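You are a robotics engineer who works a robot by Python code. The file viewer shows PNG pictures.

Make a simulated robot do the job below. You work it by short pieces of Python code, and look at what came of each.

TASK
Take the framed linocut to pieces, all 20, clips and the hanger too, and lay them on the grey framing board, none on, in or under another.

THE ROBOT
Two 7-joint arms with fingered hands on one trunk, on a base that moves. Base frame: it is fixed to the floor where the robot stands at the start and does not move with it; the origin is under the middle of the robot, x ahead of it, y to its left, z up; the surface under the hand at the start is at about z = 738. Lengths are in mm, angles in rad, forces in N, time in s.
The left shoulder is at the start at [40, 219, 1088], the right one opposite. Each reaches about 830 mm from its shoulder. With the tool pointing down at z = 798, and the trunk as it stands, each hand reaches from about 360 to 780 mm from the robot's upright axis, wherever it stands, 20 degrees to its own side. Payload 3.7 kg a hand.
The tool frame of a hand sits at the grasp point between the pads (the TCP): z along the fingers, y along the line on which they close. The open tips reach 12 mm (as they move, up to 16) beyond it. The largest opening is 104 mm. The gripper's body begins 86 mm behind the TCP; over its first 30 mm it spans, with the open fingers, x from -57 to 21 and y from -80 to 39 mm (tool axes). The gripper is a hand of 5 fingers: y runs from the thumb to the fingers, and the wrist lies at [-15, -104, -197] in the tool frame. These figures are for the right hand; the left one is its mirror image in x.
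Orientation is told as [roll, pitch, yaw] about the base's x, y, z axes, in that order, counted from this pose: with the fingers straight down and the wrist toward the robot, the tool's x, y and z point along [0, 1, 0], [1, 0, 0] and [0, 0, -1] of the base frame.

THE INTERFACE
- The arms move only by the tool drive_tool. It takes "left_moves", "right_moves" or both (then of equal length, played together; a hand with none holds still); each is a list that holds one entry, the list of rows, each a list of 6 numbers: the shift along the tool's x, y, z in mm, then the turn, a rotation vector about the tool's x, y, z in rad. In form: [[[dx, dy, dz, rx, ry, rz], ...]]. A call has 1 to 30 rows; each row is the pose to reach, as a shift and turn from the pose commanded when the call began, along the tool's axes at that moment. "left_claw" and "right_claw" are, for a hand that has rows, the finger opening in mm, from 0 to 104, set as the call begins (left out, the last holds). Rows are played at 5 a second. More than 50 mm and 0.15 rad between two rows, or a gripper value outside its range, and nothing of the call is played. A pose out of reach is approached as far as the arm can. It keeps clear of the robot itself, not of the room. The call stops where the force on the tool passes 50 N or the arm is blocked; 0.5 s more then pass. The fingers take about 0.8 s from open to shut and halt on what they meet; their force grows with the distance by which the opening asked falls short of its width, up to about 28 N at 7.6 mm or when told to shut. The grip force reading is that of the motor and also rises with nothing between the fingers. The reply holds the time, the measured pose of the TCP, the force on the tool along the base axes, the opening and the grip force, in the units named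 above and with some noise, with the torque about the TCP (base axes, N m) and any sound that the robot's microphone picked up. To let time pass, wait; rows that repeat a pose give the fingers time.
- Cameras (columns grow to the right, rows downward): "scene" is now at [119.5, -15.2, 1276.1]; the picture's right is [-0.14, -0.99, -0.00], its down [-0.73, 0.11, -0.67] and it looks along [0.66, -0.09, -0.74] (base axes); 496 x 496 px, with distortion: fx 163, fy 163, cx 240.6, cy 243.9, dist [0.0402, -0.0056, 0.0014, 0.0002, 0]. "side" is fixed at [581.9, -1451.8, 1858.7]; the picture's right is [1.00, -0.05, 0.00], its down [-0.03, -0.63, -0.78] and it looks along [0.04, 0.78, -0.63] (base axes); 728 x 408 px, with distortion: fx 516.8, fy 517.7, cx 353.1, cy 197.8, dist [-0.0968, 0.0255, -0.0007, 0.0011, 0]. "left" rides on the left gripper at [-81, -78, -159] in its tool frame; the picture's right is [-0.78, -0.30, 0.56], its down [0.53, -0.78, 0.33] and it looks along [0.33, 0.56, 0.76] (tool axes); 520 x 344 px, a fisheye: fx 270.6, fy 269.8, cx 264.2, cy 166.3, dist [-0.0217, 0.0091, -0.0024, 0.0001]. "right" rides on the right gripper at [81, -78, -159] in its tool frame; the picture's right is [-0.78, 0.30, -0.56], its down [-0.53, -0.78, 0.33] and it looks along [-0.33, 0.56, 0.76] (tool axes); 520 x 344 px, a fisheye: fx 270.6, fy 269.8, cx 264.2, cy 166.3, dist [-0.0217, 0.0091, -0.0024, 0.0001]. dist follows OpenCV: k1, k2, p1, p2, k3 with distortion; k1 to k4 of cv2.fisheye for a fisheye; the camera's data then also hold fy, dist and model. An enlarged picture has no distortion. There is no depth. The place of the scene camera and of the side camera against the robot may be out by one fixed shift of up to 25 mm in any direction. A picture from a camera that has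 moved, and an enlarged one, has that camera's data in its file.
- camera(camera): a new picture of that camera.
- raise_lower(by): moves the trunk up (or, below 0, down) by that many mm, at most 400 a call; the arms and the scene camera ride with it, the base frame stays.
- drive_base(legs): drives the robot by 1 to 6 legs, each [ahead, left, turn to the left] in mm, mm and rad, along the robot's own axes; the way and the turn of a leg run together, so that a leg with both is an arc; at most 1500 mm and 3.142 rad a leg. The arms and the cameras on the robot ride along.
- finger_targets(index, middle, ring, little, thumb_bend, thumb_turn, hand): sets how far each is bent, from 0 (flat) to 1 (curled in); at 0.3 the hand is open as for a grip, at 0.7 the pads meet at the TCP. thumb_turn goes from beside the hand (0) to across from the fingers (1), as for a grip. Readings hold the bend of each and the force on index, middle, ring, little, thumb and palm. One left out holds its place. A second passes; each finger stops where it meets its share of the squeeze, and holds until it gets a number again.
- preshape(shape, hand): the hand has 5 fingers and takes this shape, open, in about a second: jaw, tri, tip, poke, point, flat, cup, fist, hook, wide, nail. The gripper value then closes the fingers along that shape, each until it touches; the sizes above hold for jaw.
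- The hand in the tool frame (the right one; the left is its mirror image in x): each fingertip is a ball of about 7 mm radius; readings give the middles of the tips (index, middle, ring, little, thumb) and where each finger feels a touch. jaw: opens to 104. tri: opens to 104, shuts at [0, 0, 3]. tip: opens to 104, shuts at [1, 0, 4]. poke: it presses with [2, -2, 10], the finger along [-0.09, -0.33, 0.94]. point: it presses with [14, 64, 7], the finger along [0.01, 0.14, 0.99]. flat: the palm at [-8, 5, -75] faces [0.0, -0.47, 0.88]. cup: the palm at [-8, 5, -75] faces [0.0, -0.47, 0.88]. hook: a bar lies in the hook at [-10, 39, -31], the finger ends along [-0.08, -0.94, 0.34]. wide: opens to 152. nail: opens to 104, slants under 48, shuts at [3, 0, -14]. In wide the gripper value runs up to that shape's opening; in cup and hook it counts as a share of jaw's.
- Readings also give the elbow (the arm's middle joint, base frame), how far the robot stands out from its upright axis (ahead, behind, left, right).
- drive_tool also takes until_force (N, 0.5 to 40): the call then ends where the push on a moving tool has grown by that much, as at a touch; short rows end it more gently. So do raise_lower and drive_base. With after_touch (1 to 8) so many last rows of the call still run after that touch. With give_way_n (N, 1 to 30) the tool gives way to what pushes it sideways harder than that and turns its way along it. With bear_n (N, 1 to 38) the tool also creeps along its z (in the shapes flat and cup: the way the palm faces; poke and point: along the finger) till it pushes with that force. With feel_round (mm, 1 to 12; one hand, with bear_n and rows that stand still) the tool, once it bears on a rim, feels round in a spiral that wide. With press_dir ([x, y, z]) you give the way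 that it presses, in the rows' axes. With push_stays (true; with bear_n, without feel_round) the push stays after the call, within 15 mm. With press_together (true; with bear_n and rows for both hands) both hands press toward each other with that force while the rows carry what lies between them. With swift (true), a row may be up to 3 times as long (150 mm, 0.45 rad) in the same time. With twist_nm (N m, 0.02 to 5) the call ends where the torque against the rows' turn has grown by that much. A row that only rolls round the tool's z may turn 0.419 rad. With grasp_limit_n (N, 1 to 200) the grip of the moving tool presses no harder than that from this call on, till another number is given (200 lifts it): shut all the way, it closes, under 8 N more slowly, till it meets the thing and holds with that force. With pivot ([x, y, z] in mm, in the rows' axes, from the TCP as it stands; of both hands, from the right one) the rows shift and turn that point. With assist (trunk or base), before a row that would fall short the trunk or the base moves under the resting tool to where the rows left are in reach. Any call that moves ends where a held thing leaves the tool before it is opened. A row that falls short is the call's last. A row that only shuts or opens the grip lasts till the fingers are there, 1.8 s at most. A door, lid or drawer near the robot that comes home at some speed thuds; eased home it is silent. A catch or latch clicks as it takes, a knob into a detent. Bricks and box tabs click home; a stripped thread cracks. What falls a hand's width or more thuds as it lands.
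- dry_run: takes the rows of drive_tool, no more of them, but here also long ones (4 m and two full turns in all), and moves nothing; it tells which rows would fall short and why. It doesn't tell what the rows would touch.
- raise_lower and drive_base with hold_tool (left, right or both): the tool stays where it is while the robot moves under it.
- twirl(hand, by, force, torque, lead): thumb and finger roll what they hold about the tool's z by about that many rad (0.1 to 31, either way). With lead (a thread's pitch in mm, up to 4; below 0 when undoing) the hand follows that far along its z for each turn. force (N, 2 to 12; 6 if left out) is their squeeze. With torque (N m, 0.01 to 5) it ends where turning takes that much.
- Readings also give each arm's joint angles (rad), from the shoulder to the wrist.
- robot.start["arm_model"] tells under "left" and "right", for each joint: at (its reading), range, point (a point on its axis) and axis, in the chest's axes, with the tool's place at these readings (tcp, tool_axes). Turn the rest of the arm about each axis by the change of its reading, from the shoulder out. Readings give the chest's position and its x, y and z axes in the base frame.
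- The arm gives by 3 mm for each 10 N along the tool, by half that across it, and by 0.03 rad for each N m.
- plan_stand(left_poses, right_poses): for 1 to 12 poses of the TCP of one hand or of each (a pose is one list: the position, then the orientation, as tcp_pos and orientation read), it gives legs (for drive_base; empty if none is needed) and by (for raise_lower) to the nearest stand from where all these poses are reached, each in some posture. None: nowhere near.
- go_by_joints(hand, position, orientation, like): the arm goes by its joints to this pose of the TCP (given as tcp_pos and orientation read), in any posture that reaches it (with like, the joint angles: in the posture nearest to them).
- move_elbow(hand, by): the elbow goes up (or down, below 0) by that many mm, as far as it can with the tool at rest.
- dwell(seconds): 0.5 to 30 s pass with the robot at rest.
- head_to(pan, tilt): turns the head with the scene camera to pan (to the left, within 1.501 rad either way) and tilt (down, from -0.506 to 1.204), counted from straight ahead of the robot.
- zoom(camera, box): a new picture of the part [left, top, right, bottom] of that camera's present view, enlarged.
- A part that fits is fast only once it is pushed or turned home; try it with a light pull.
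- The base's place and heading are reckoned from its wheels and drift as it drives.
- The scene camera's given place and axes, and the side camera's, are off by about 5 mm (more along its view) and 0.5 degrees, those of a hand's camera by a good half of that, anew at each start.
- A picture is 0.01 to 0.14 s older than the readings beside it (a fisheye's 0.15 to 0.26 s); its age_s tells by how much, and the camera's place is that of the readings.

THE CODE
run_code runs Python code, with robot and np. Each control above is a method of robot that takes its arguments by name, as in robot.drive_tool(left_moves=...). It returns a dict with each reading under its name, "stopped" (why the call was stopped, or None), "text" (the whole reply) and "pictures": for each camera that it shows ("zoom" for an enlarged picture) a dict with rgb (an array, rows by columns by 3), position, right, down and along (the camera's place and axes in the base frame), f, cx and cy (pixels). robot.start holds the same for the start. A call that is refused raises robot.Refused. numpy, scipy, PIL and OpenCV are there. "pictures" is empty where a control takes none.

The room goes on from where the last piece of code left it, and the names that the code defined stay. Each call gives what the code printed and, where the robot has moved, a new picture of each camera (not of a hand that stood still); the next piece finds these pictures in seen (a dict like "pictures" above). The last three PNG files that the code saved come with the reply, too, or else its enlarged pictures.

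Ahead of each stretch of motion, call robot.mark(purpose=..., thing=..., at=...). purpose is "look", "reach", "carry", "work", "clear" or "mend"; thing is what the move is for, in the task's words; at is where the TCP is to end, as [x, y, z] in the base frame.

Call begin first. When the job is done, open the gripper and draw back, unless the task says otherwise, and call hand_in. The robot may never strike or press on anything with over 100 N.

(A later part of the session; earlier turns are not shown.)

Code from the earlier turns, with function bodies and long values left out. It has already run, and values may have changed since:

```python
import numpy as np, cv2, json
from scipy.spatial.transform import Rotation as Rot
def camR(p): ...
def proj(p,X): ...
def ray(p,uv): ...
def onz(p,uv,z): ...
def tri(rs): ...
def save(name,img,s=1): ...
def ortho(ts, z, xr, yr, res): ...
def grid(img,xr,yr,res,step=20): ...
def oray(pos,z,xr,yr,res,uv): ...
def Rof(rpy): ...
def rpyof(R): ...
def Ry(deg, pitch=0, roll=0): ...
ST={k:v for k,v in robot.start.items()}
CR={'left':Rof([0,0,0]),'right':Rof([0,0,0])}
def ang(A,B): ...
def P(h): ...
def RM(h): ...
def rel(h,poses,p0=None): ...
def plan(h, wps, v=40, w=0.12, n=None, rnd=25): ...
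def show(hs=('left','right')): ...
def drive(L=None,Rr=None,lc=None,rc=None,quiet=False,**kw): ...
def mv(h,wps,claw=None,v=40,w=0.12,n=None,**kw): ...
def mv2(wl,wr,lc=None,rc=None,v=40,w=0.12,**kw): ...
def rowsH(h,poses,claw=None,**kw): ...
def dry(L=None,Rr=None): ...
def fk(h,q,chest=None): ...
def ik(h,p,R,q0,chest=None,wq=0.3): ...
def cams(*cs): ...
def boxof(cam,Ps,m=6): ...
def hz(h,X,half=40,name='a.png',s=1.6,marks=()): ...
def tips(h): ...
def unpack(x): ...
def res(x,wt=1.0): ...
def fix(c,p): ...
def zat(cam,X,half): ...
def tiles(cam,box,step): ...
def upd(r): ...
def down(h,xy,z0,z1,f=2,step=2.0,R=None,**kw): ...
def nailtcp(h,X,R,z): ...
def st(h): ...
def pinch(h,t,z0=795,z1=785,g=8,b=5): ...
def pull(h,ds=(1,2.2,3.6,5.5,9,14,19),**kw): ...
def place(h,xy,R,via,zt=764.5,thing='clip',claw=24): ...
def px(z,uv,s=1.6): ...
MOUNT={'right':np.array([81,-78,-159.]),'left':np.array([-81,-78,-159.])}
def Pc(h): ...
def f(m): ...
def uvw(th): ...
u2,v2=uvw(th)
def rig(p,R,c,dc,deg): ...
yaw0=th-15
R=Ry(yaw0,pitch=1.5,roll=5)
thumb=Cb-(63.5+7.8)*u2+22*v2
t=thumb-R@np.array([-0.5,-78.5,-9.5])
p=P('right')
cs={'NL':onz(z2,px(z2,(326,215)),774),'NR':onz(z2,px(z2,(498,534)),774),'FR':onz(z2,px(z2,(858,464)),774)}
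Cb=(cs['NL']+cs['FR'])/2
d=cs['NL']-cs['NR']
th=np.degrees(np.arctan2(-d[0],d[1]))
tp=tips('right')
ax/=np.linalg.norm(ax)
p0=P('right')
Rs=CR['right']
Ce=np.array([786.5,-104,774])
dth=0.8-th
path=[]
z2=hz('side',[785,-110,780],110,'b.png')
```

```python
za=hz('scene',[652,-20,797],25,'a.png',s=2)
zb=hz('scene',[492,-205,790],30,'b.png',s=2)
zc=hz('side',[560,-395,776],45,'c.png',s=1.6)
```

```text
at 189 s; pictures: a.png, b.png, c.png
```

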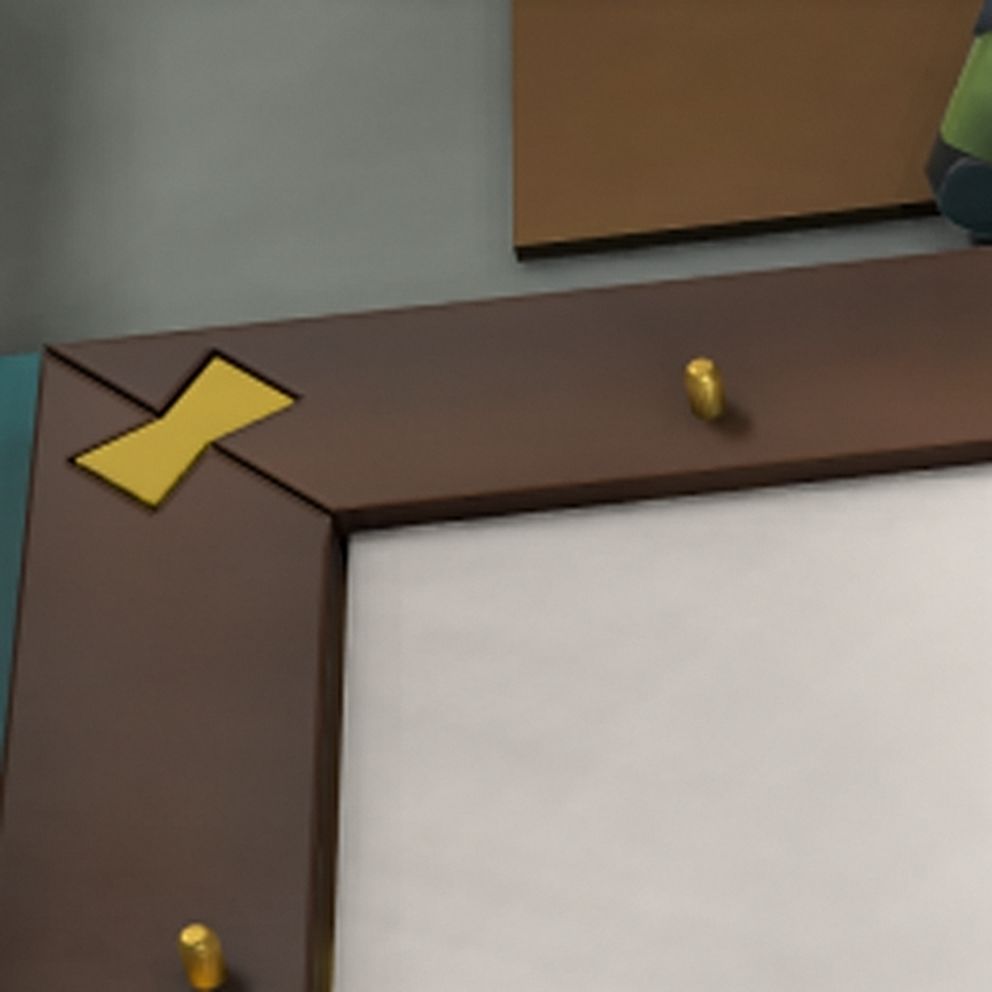

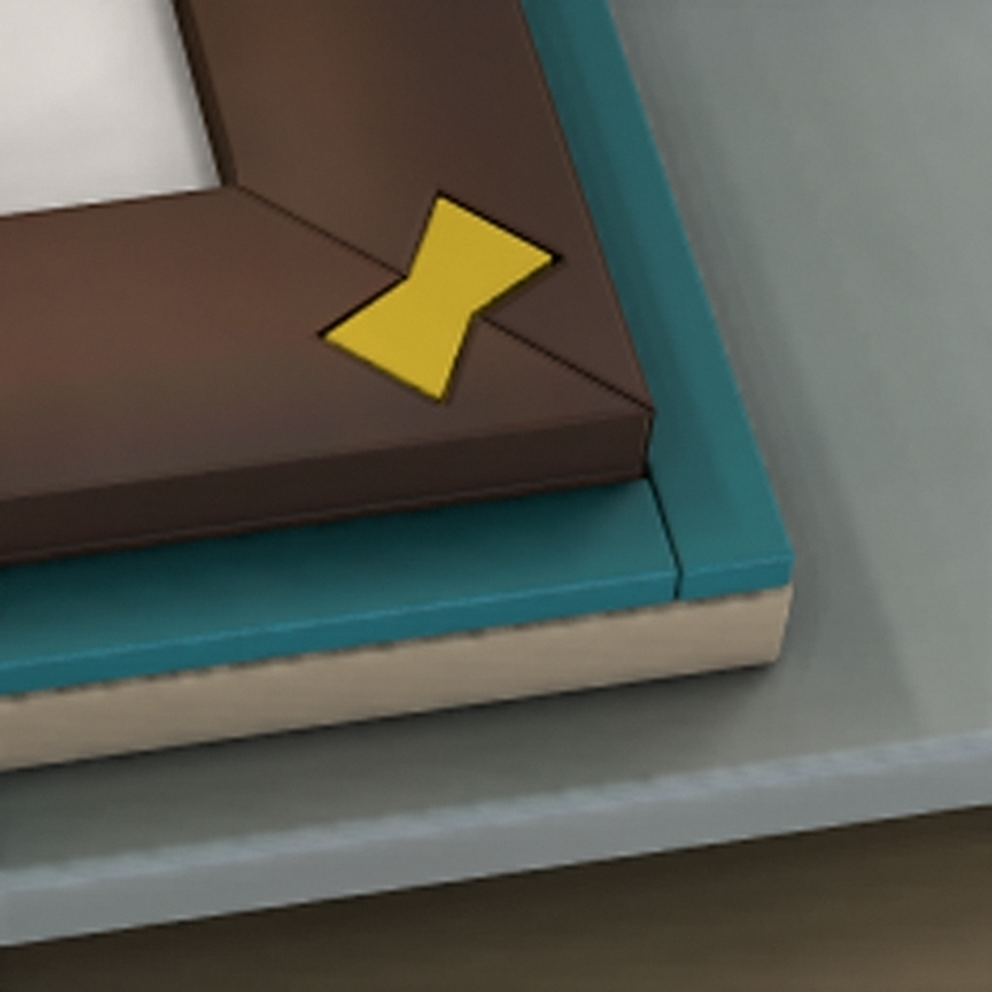

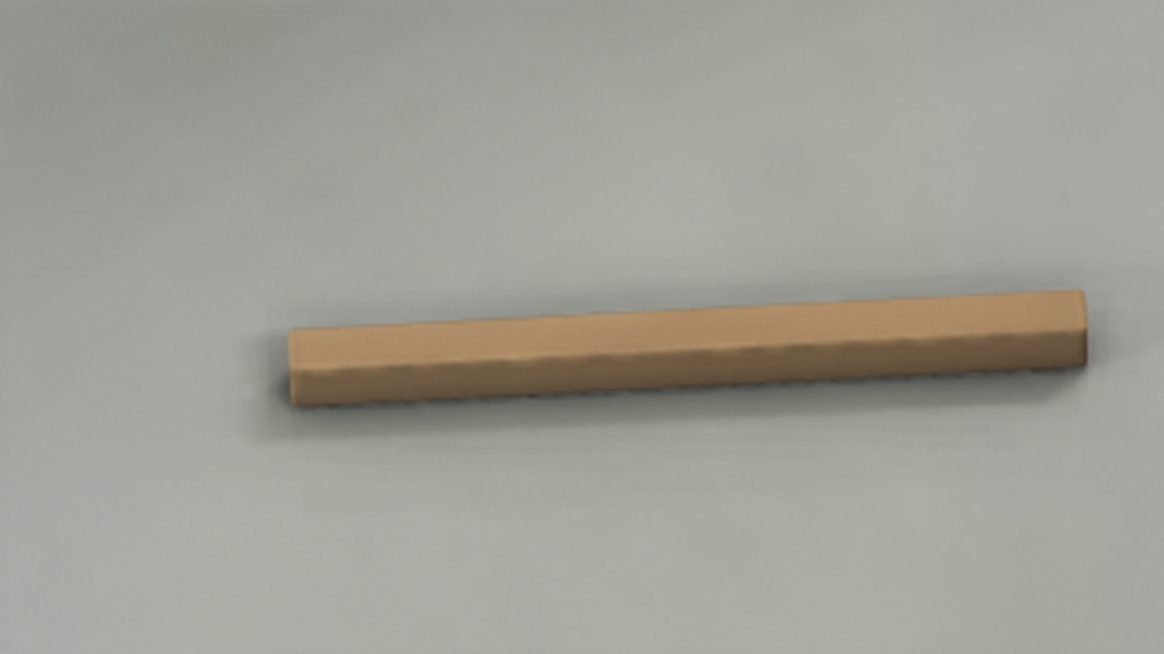

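```python
def vh(z,s,top,bot,ztop):
    A=onz(z,px(z,top,s),ztop); o,d=ray(z,px(z,bot,s)); k=((A-o)[:2]@d[:2])/(d[:2]@d[:2]); return A,ztop-(o+k*d)[2]
print('rail outer',vh(zb,2,(653,411),(646,477),798))
print('fence',vh(zb,2,(792,553),(789,584),787.5),'base',vh(zb,2,(792,553),(776,661),787.5))
print('backing',vh(za,2,(517,247),(518,260),774))
print('far wall',vh(za,2,(700,470),(702,494),798))
print('bearer',vh(zc,1.6,(291,370),(293,406),779),onz(zc,px(zc,(289,329)),779),onz(zc,px(zc,(1086,329)),779))
print('pin',vh(za,2,(700,365),(708,410),804.3))
for k,uv in (('a',(215,355)),('b',(297,400)),('c',(210,441)),('d',(155,506)),('e',(76,461)),('f',(162,417))): print(k,onz(za,px(za,uv,2),797.3))
```

```text
rail outer (array([ 494.19, -219.73,  798.  ]), np.float64(10.096752869281886))
fence (array([ 484.15, -231.56,  787.5 ]), np.float64(4.816310207315155)) base (array([ 484.15, -231.56,  787.5 ]), np.float64(17.29698032270221))
backing (array([720.08, -15.95, 774.  ]), np.float64(1.9611192350297415))
far wall (array([651.62, -41.84, 798.  ]), np.float64(3.4451970222862656))
bearer (array([ 520.62, -402.63,  779.  ]), np.float64(7.028922225316592)) [ 520.25 -394.75  779.  ] [ 629.95 -399.93  779.  ]
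pin (array([661.37, -42.75, 804.3 ]), np.float64(6.501445575300522))
a [678.15  11.19 797.3 ]
b [669.51   1.85 797.3 ]
c [664.09  10.77 797.3 ]
d [654.48  15.88 797.3 ]
e [662.79  24.83 797.3 ]
f [668.68  16.19 797.3 ]
at 189 s; pictures: none, as the robot has not moved
```

```python
robot.mark(purpose='clear',thing='back board',at=[790,-100,800])
p=P('right')
r=rowsH('right',[(p+[0,0,1],None),(p+[0,0,6],None),(p+[0,0,16],None),(p+[-4,0,30],None)],claw=145,quiet=True)
RL=Ry(-88.7,pitch=-5); RR=Ry(8,roll=2)
Lc=np.array([585.0,10.7,800]); tl=Lc-RL@np.array([-2.7,-1.0,-14.3]); print(tl)
robot.mark(purpose='reach',thing='left rail',at=tl.tolist())
n=13
pl=plan('left',[([770,118,815],Ry(-20)),([640,70,825],Ry(-70,pitch=-4)),(tl+[0,0,20],RL)],n=n)
pr=plan('right',[([740,-102,822],Ry(-8,roll=8)),([600,-100,822],RR),([588,-100,808],RR)],n=n-2); pr+=[pr[-1]]*2
pl+=[pl[-1]]; pr+=[pr[-1]]
r=drive(L=pl,Rr=pr,lc=44,rc=136); st('left'); print(tips('right'))
z=hz('left',Lc,40,'a.png',marks=[tips('left')[0],tips('left')[4]])
z2=hz('scene',[588,-40,810],120,'b.png',s=2)
```

```text
[587.75   8.52 785.84]
t 193.5 stopped None ["left joints allow a turn about the tool's z of: [2.269, -3.491]", "right joints allow a turn about the tool's z of: [2.269, -2.967]"]
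  left p [589.2   7.7 805. ] rpy° [  0.2  -4.4 -88.5] F [0.6, 0.5, -0.3] open 42.7 grip 0.0 ff [0.0, 0.0, 0.0, 0.1, 0.0, 0.1]
  right p [587.8 -97.7 811.1] rpy° [ 2.1 -0.1  7.7] F [0.2, -0.7, 0.4] open 139.8 grip 0.1 ff [0.0, 0.1, 0.1, 0.1, 0.0, 0.1]
  tips [-1.2, 28.8, -14.2] [-0.9, -30.3, -13.1] z [821.37 815.73] touch None mean None
[[ 661.42  -81.75  820.2 ]
 [ 664.35  -98.95  818.16]
 [ 667.2  -114.91  820.56]
 [ 664.31 -131.78  839.96]
 [ 513.33 -108.23  818.81]]
at 194 s; pictures: scene, right, left, side, a.png, b.png
```

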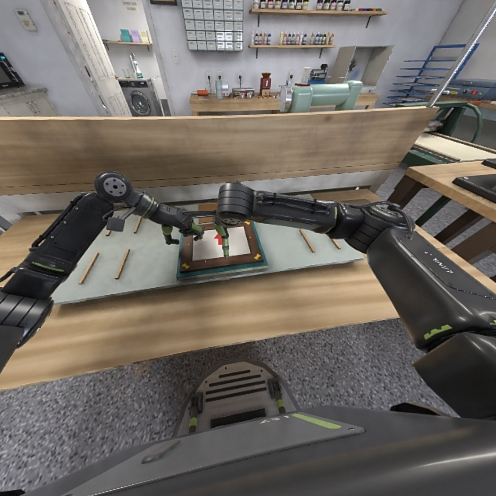

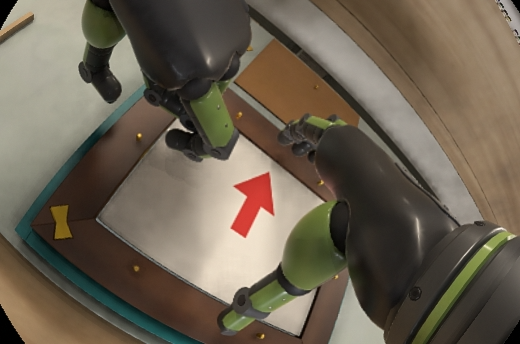

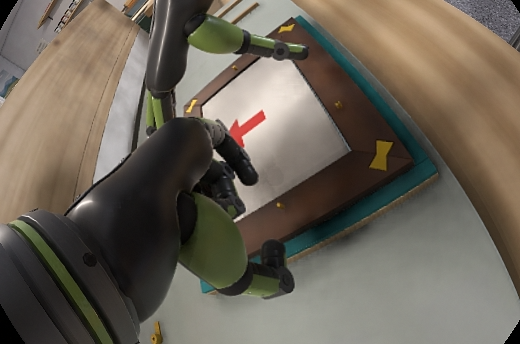

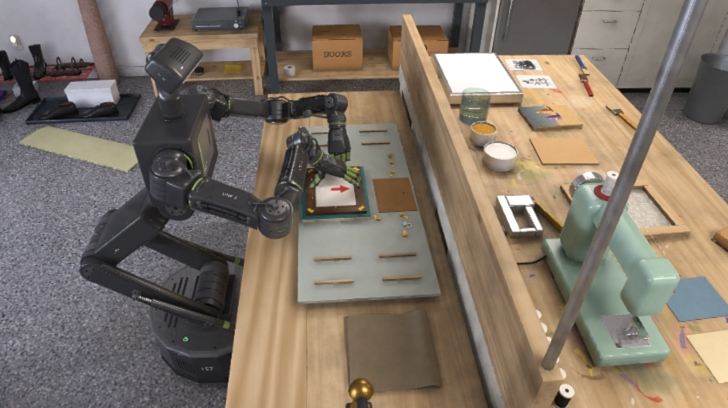

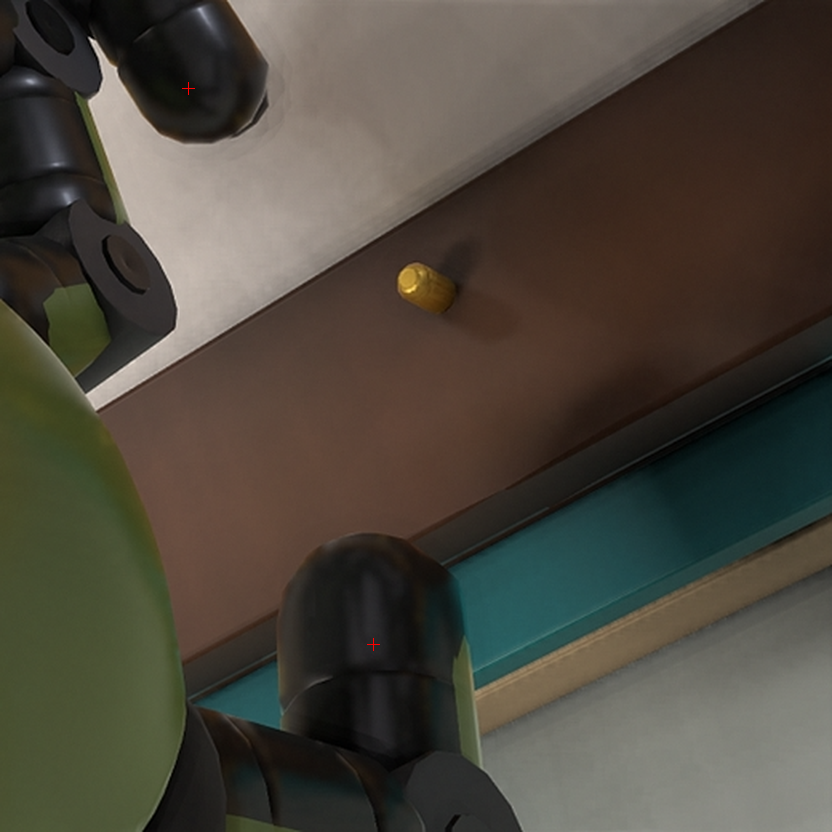

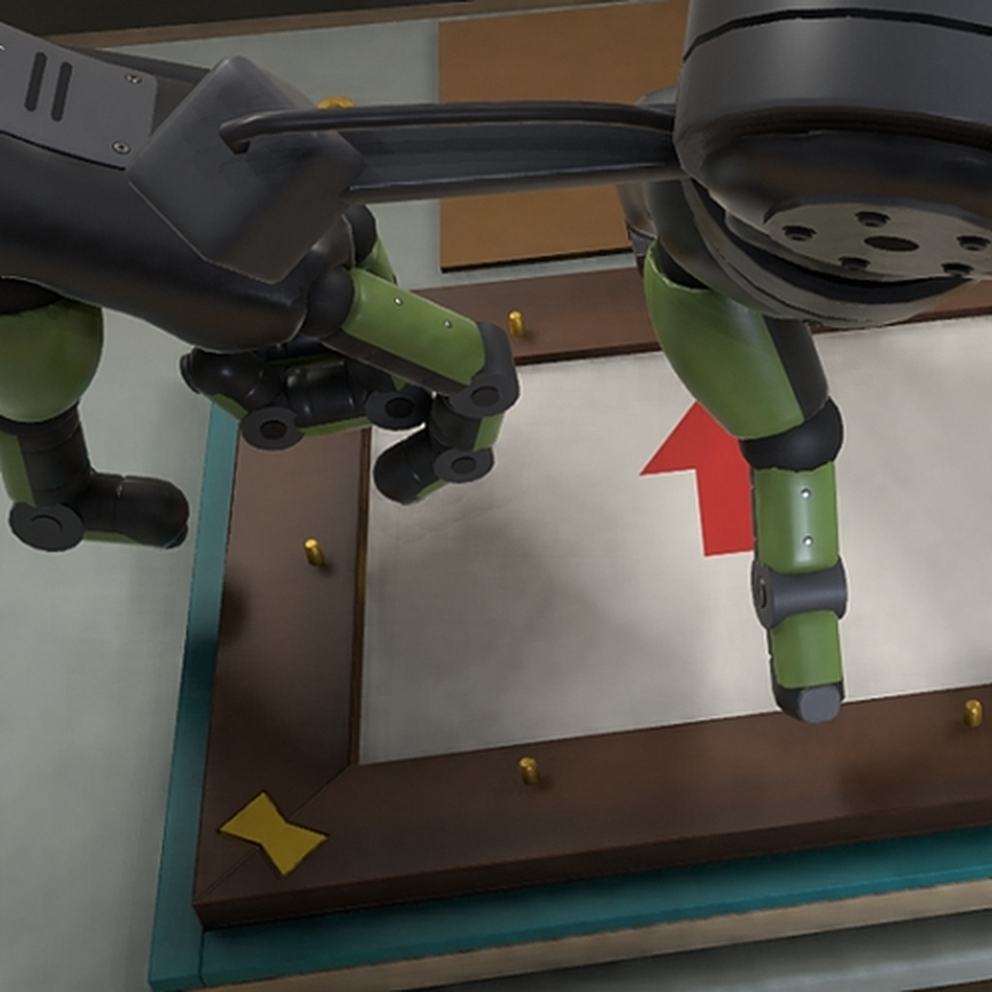

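```python
robot.mark(purpose='work',thing='hold the long rails down',at=[587,-98,795])
r=down('right',(587,-98),801,789,f=3,claw=143,quiet=True); print(tips('right'))
r=rowsH('right',[(P('right'),None)]*5,bear_n=14,push_stays=True); print(tips('right'),ST.get('right_touch'))
robot.mark(purpose='reach',thing='left rail',at=tl.tolist())
r=down('left',(587,8.6),791,780,f=2.5,step=1.5); st('left'); print(tips('left')[[0,4]]); show('right')
z=hz('left',Lc,40,'a.png')
z2=hz('scene',[588,-40,810],120,'b.png',s=2)
```

```text
[[ 662.93  -84.8   806.75]
 [ 665.94 -101.25  806.44]
 [ 668.87 -117.2   808.84]
 [ 666.74 -136.3   828.84]
 [ 508.   -112.2   805.8 ]]
t 197.2 stopped None ["right joints allow a turn about the tool's z of: [2.269, -3.491]"]
  right p [587.9 -99.9 795. ] rpy° [ 2.  -1.4  7.7] F [-2.5, -0.3, 14.6] open 143.7 grip 0.0 ff [0.0, 9.6, 0.1, 0.0, 4.6, 0.0]
[[ 664.11  -84.23  807.14]
 [ 667.5  -100.89  805.77]
 [ 670.04 -116.63  809.33]
 [ 667.57 -135.74  829.27]
 [ 506.66 -111.57  804.63]] [None, [-15.4, 82.3, -2.3], None, None, [0.4, -81.4, -6.0]]
t 199.5 stopped stopped in row 8 (left hand): the force on the tool changed by as much as was asked; the commanded pose now lies on the row's line, as far along as the tool got ["left joints allow a turn about the tool's z of: [2.269, -3.491]", "stopped in row 8 (left hand): the force on the tool changed by as much as was asked; the commanded pose now lies on the row's line, as far along as the tool got"]
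  left p [588.5   9.4 785.8] rpy° [  0.1  -4.6 -88.5] F [-0.6, 0.5, 1.2] open 42.6 grip 0.0 ff [0.9, 0.1, 0.0, 0.0, 0.1, 0.0]
  tips [-1.2, 28.8, -14.2] [-0.9, -30.3, -13.1] z [802.25 796.43] touch [[-5.2, 26.3, -6.4], None, None, None, None] mean None
[[587.98 -18.2  802.25]
 [586.77  40.62 796.43]]
  right p [588.4 -99.7 794.8] rpy° [ 2.1 -1.3  7.6] F [-0.2, -0.6, 14.1] open 144.1 grip 0.0 ff [0.1, 8.7, 0.1, 0.0, 5.3, 0.0]
at 200 s; pictures: scene, right, left, side, a.png, b.png
```

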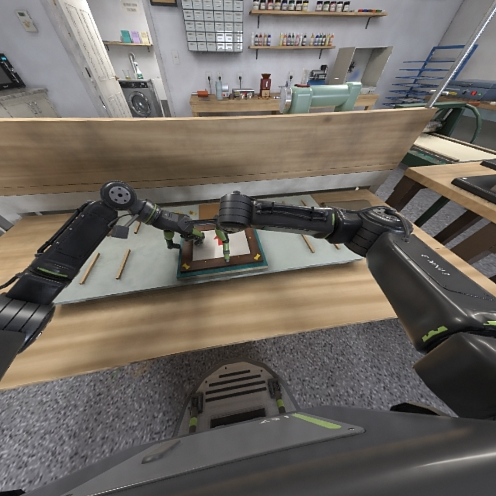

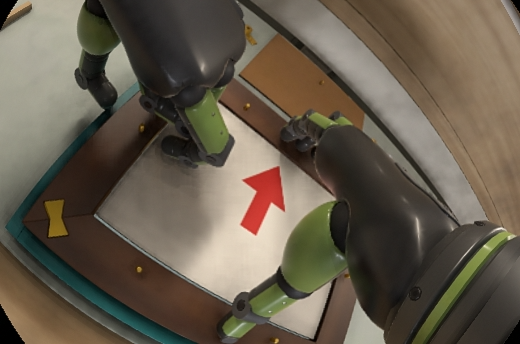

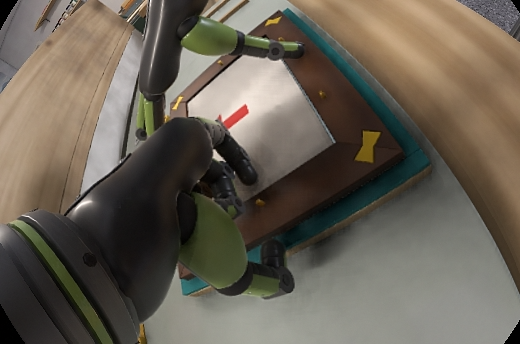

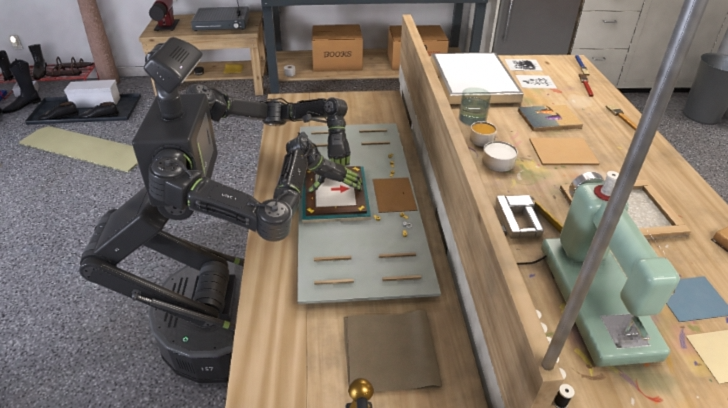

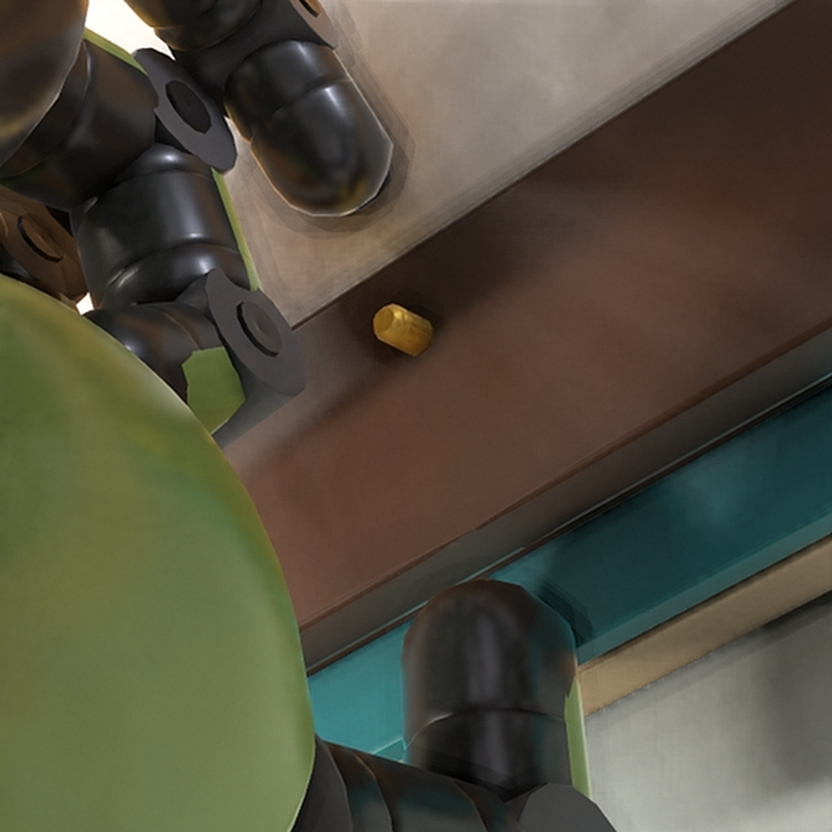

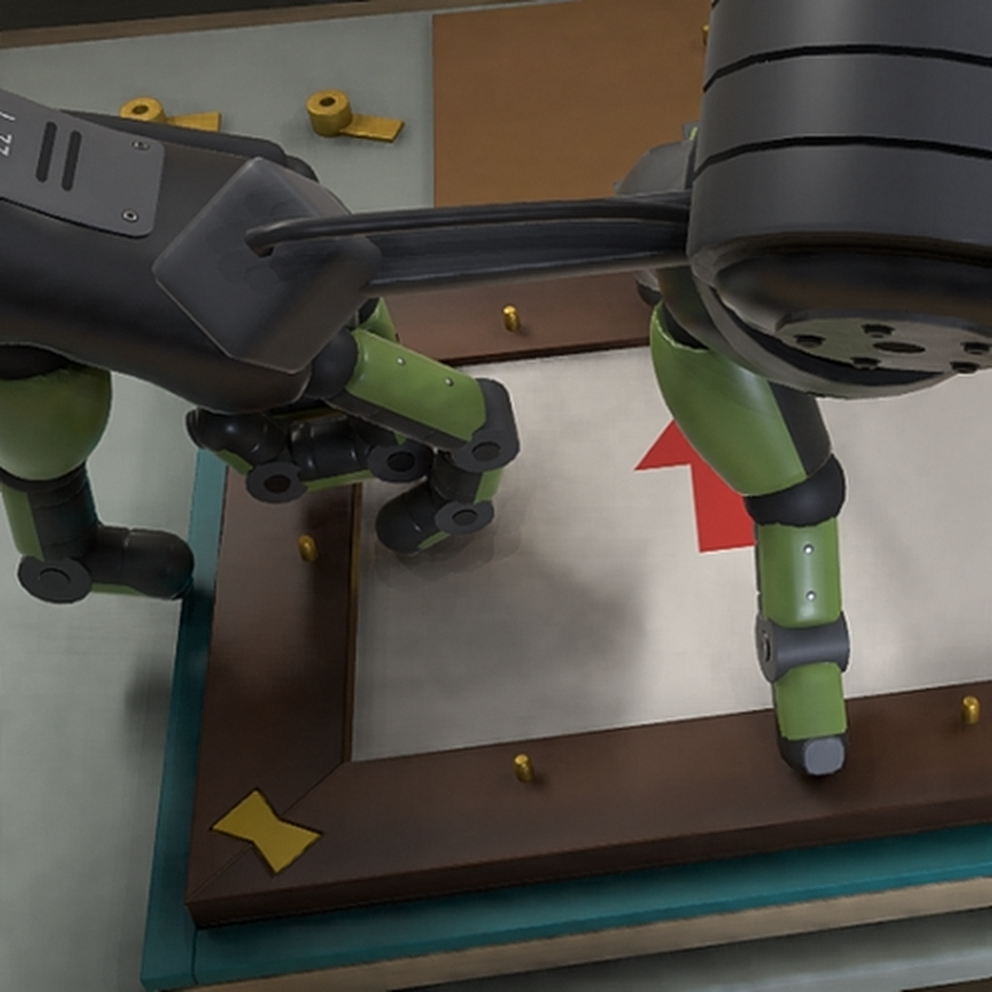

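```python
robot.mark(purpose='work',thing='pull the left rail off its keys',at=[586,9,797])
r=rowsH('left',[([586.2,9.0,P('left')[2]],None)]*5,claw=15,grasp_limit_n=15,bear_n=3); st('left'); print(tips('left')[[0,4]]); show('right')
z=hz('right',[585,0,800],35,'a.png')
z2=hz('scene',[588,0,805],70,'b.png',s=2)
```

```text
t 201.0 stopped None ["left joints allow a turn about the tool's z of: [2.269, -3.491]"]
  left p [585.    9.2 789. ] rpy° [  0.2  -4.6 -88.5] F [0.5, -0.7, 5.3] open 26.3 grip 11.4 ff [12.6, 0.1, 0.1, 0.0, 11.1, 0.1]
  tips [-1.7, 20.3, -13.2] [-0.2, -23.0, -15.0] z [803.77 802.11] touch [[-0.1, 14.1, -7.5], None, None, None, [2.3, -17.3, -7.4]] mean [1.7, -0.84, 3.05]
[[583.74 -10.02 803.77]
 [584.12  33.31 802.11]]
  right p [588.6 -98.9 794.1] rpy° [ 2.1 -1.4  7.6] F [-0.4, 0.6, 14.2] open 144.1 grip 0.1 ff [0.1, 9.2, 0.0, 0.1, 4.8, 0.1]
at 201 s; pictures: scene, left, side, a.png, b.png
```

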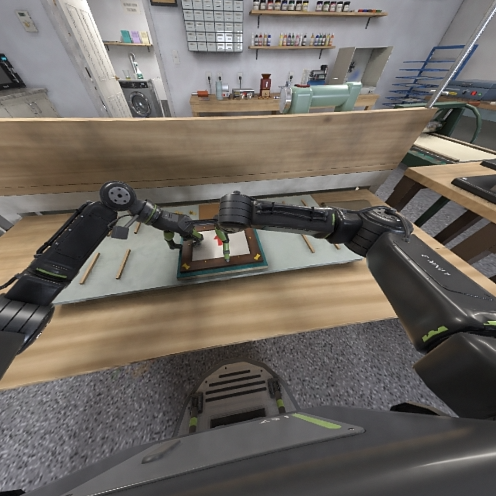

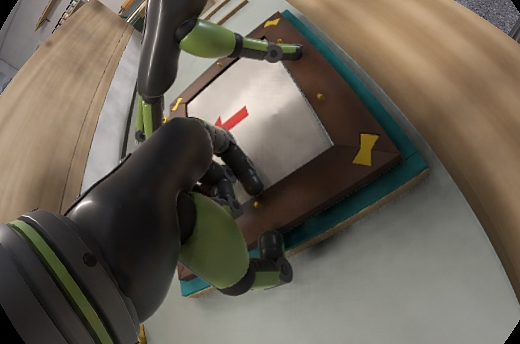

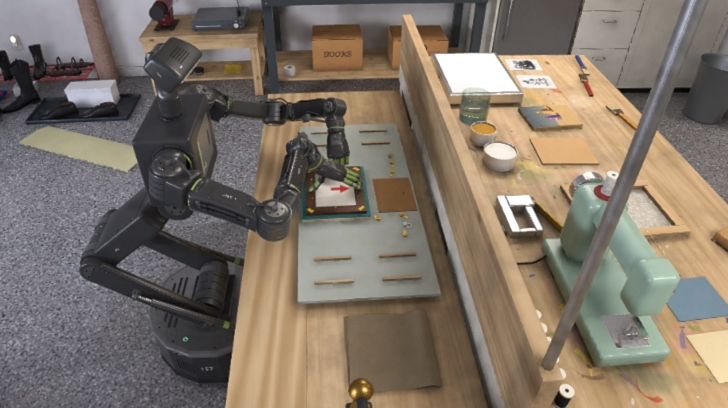

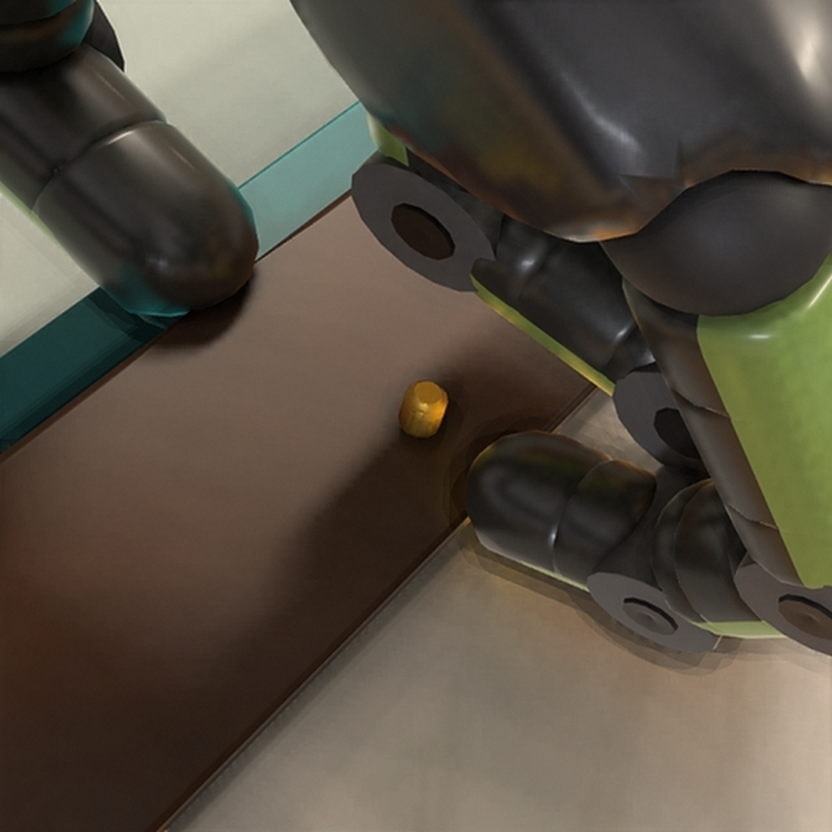

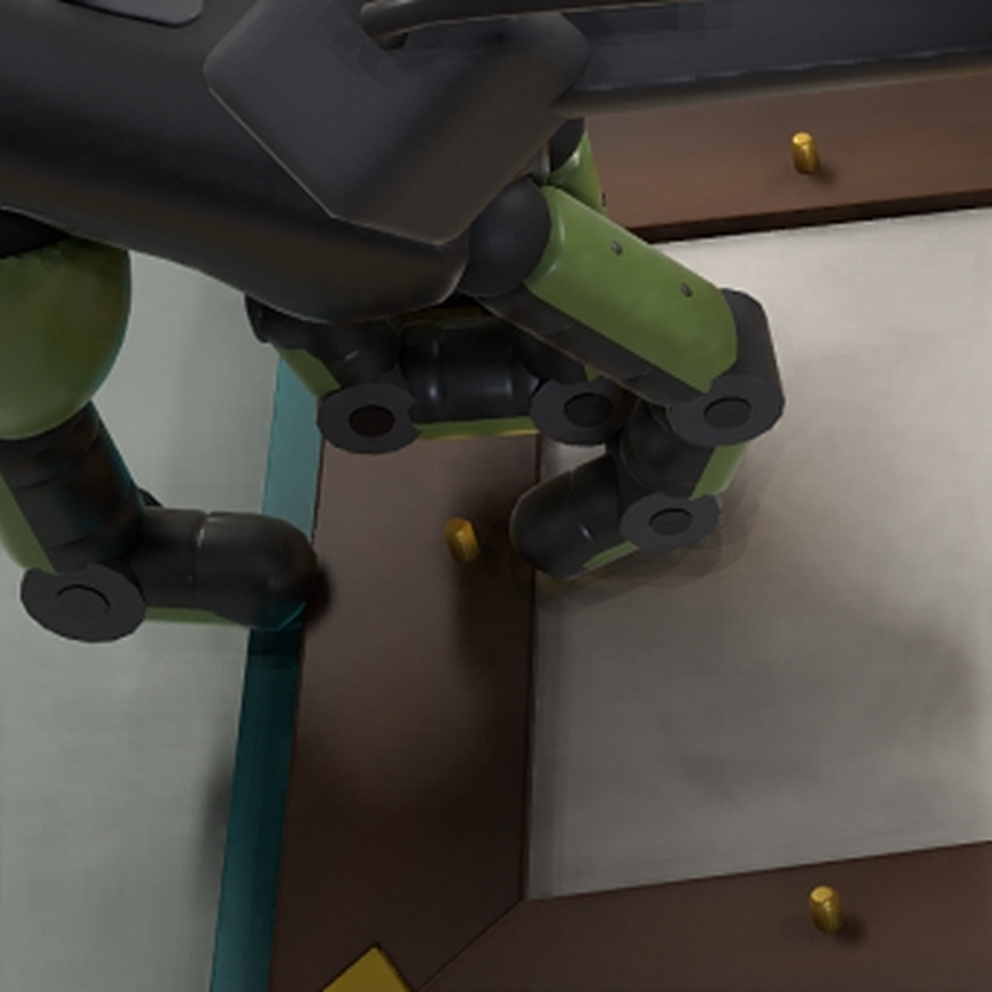

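```python
r=rowsH('left',[(P('left'),None)]*4,bear_n=11); st('left'); print(tips('left')[[0,4]]); print(Pc('left'))
z=hz('right',[585,0,800],35,'a.png')
z2=hz('scene',[588,0,805],50,'b.png',s=2)
```

```text
t 202.2 stopped None ["left joints allow a turn about the tool's z of: [2.269, -2.618]"]
  left p [585.1   9.1 788.6] rpy° [  0.3  -4.6 -88.5] F [1.2, 2.2, 9.9] open 26.4 grip 14.9 ff [19.2, 0.0, 0.0, 0.0, 18.5, 0.1]
  tips [-1.3, 20.3, -14.2] [-0.2, -23.0, -15.0] z [804.37 801.71] touch [[0.5, 14.7, -8.2], None, None, None, [2.2, -16.9, -7.8]] mean [1.12, 1.65, 9.29]
[[584.21 -10.03 804.37]
 [584.19  33.21 801.71]]
[584.36   9.93 789.33]
at 202 s; pictures: scene, side, a.png, b.png
```

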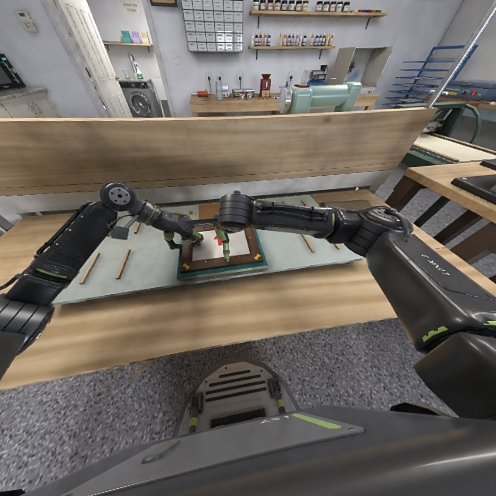

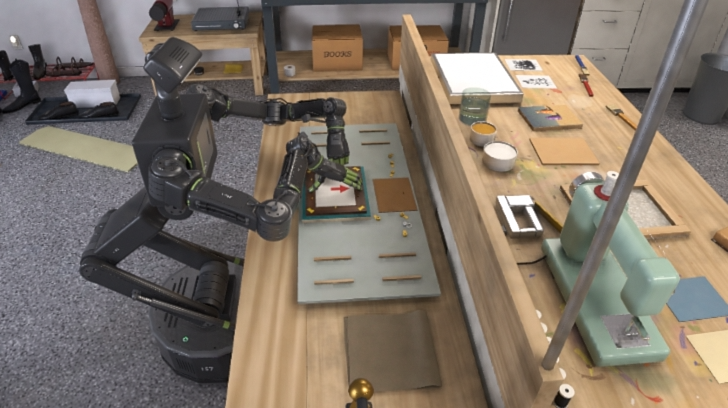

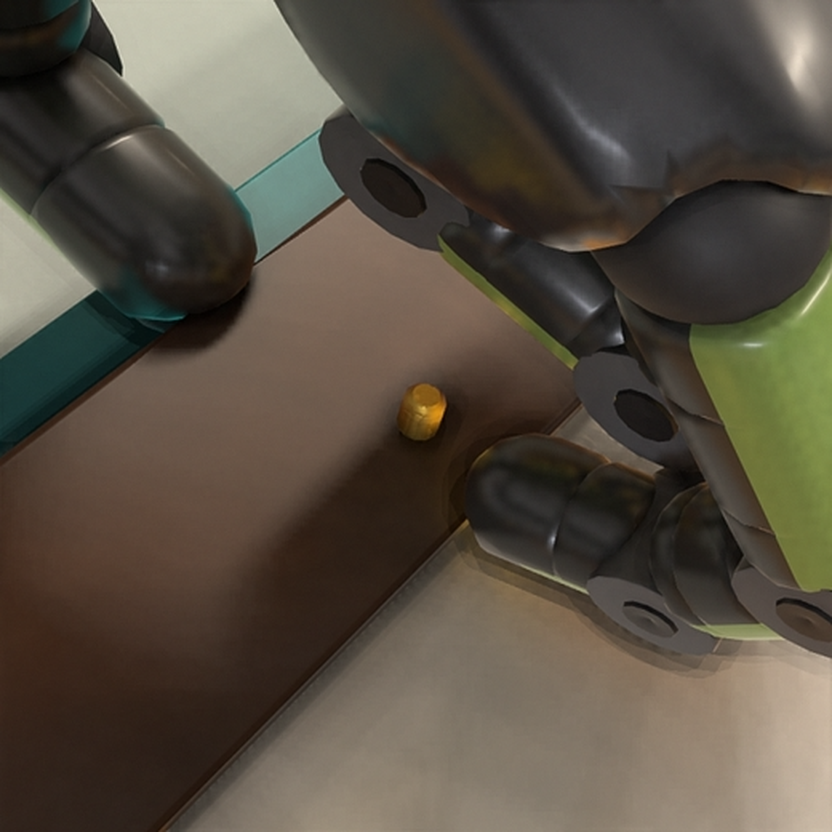

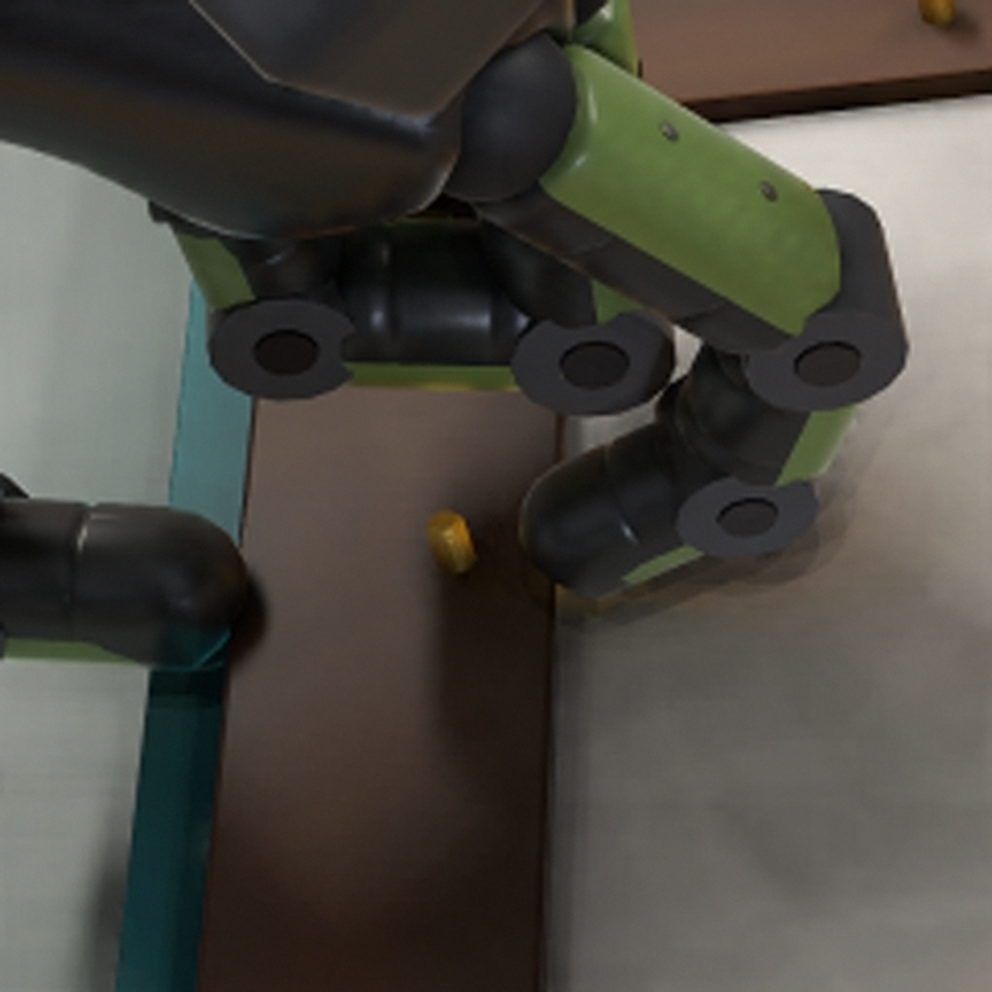

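```python
p=P('left')
r=rowsH('left',[(p+[0,0,d],None) for d in (1.5,3,4,5,6,7,7,7)]); st('left'); print(tips('left')[[0,4]]); show('right')
z=hz('right',[560,0,800],70,'a.png')
z2=hz('scene',[580,-20,805],110,'b.png',s=2)
z3=hz('left',[510,10,795],35,'c.png')
```

```text
t 203.9 stopped None ["left joints allow a turn about the tool's z of: [2.269, -3.491]"]
  left p [585.4   8.6 789.3] rpy° [  0.   -4.4 -88.7] F [0.2, 0.1, -1.3] open 25.7 grip 15.1 ff [13.8, 0.0, 0.0, 0.1, 14.1, 0.0]
  tips [-1.9, 18.4, -13.0] [-2.5, -22.5, -13.7] z [803.68 801.23] touch [[0.8, 14.1, -9.0], None, None, None, [1.5, -18.0, -7.1]] mean [-0.08, 0.84, -0.96]
[[583.9   -8.78 803.68]
 [582.37  32.02 801.23]]
  right p [ 588.7 -100.2  794.3] rpy° [ 1.9 -1.3  7.6] F [0.7, -1.1, 14.7] open 144.0 grip 0.0 ff [0.0, 9.4, 0.0, 0.1, 4.7, 0.0]
at 204 s; pictures: scene, side, a.png, b.png, c.png
```

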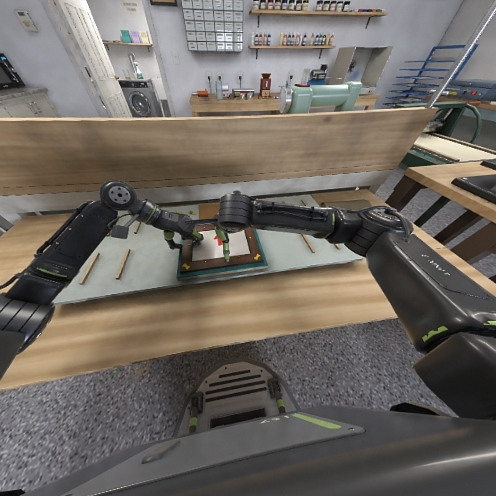

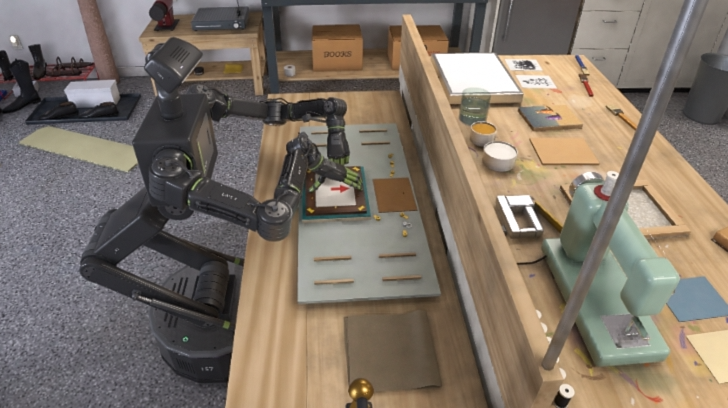

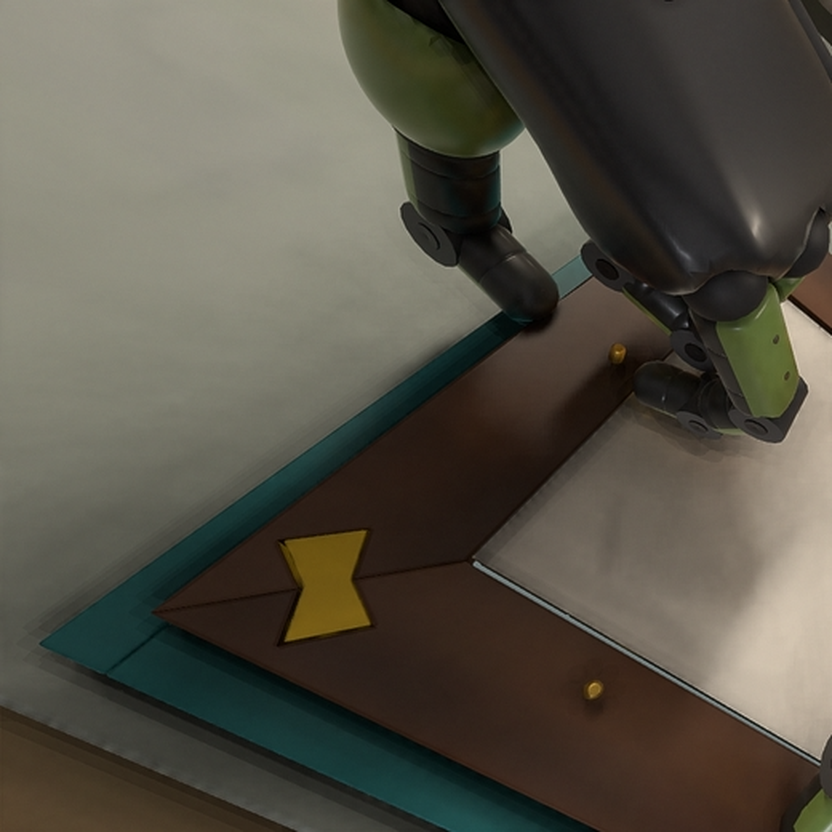

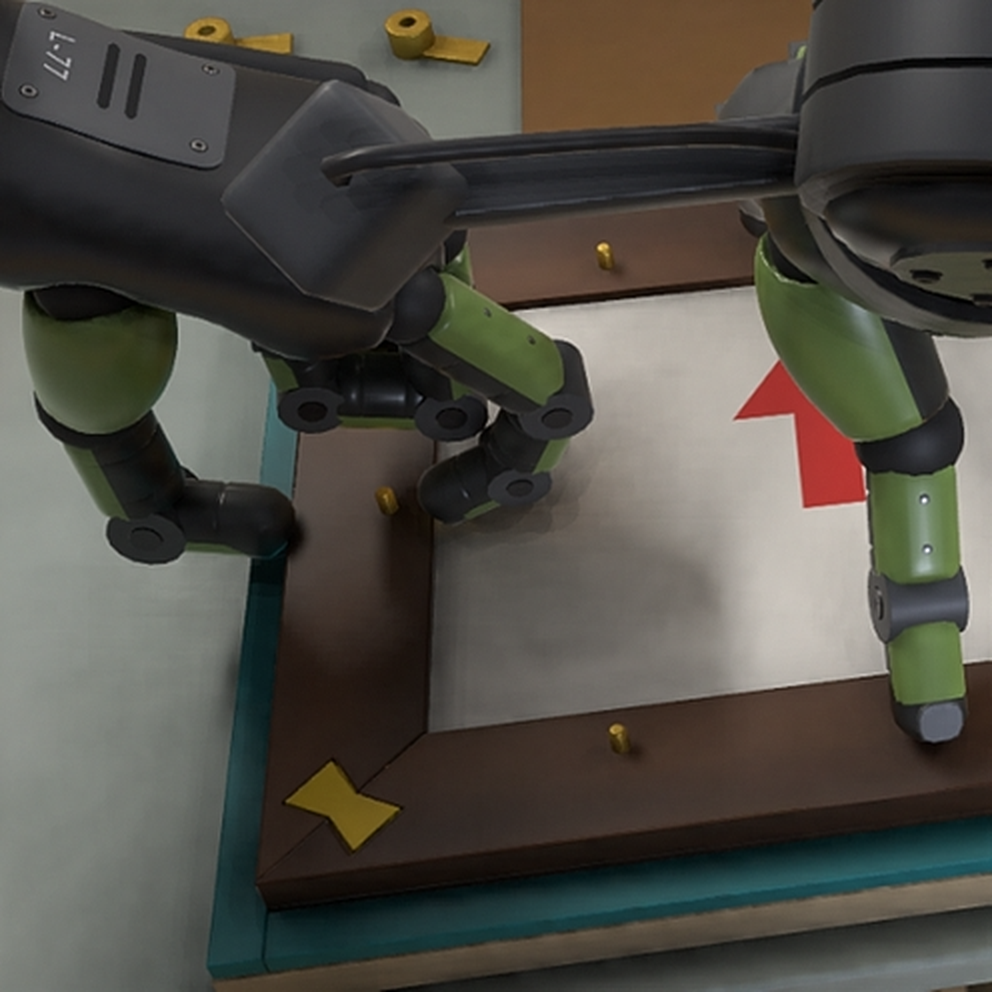

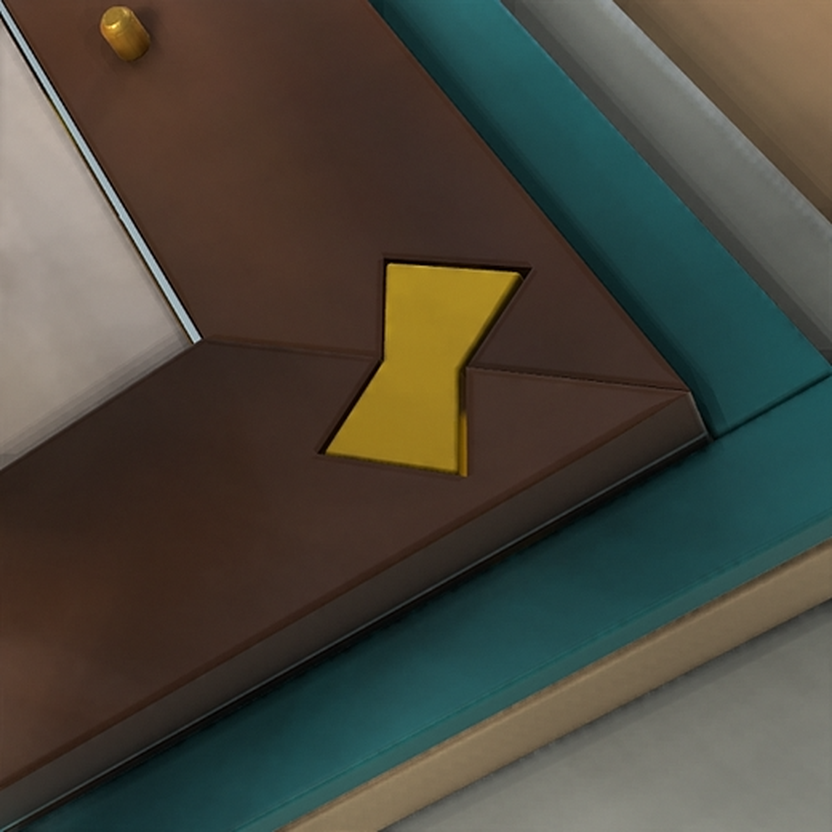

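```python
p=P('left')
r=rowsH('left',[(p+[0,0,d],None) for d in (1,2,3,4,4,4)]); st('left'); print(tips('left')[[0,4]]); show('right')
z2=hz('scene',[580,-20,805],110,'b.png',s=2)
z3=hz('left',[510,10,795],35,'c.png')
```

```text
t 205.2 stopped None ["left joints allow a turn about the tool's z of: [2.269, -3.491]"]
  left p [585.4   8.8 791.7] rpy° [  0.1  -4.5 -88.7] F [1.9, 1.9, -1.9] open 25.5 grip 14.6 ff [13.5, 0.0, 0.1, 0.0, 14.3, 0.0]
  tips [-1.9, 18.4, -13.0] [-0.6, -22.7, -13.5] z [806.09 803.39] touch [[0.7, 13.8, -8.4], None, None, None, [2.5, -18.0, -7.0]] mean [1.42, 1.43, -1.48]
[[583.87  -8.57 806.09]
 [584.23  32.46 803.39]]
  right p [ 588.4 -100.3  794.6] rpy° [ 1.9 -1.3  7.6] F [0.5, -2.0, 14.3] open 143.9 grip 0.1 ff [0.0, 9.6, 0.0, 0.0, 5.1, 0.1]
at 205 s; pictures: scene, left, side, b.png, c.png
```

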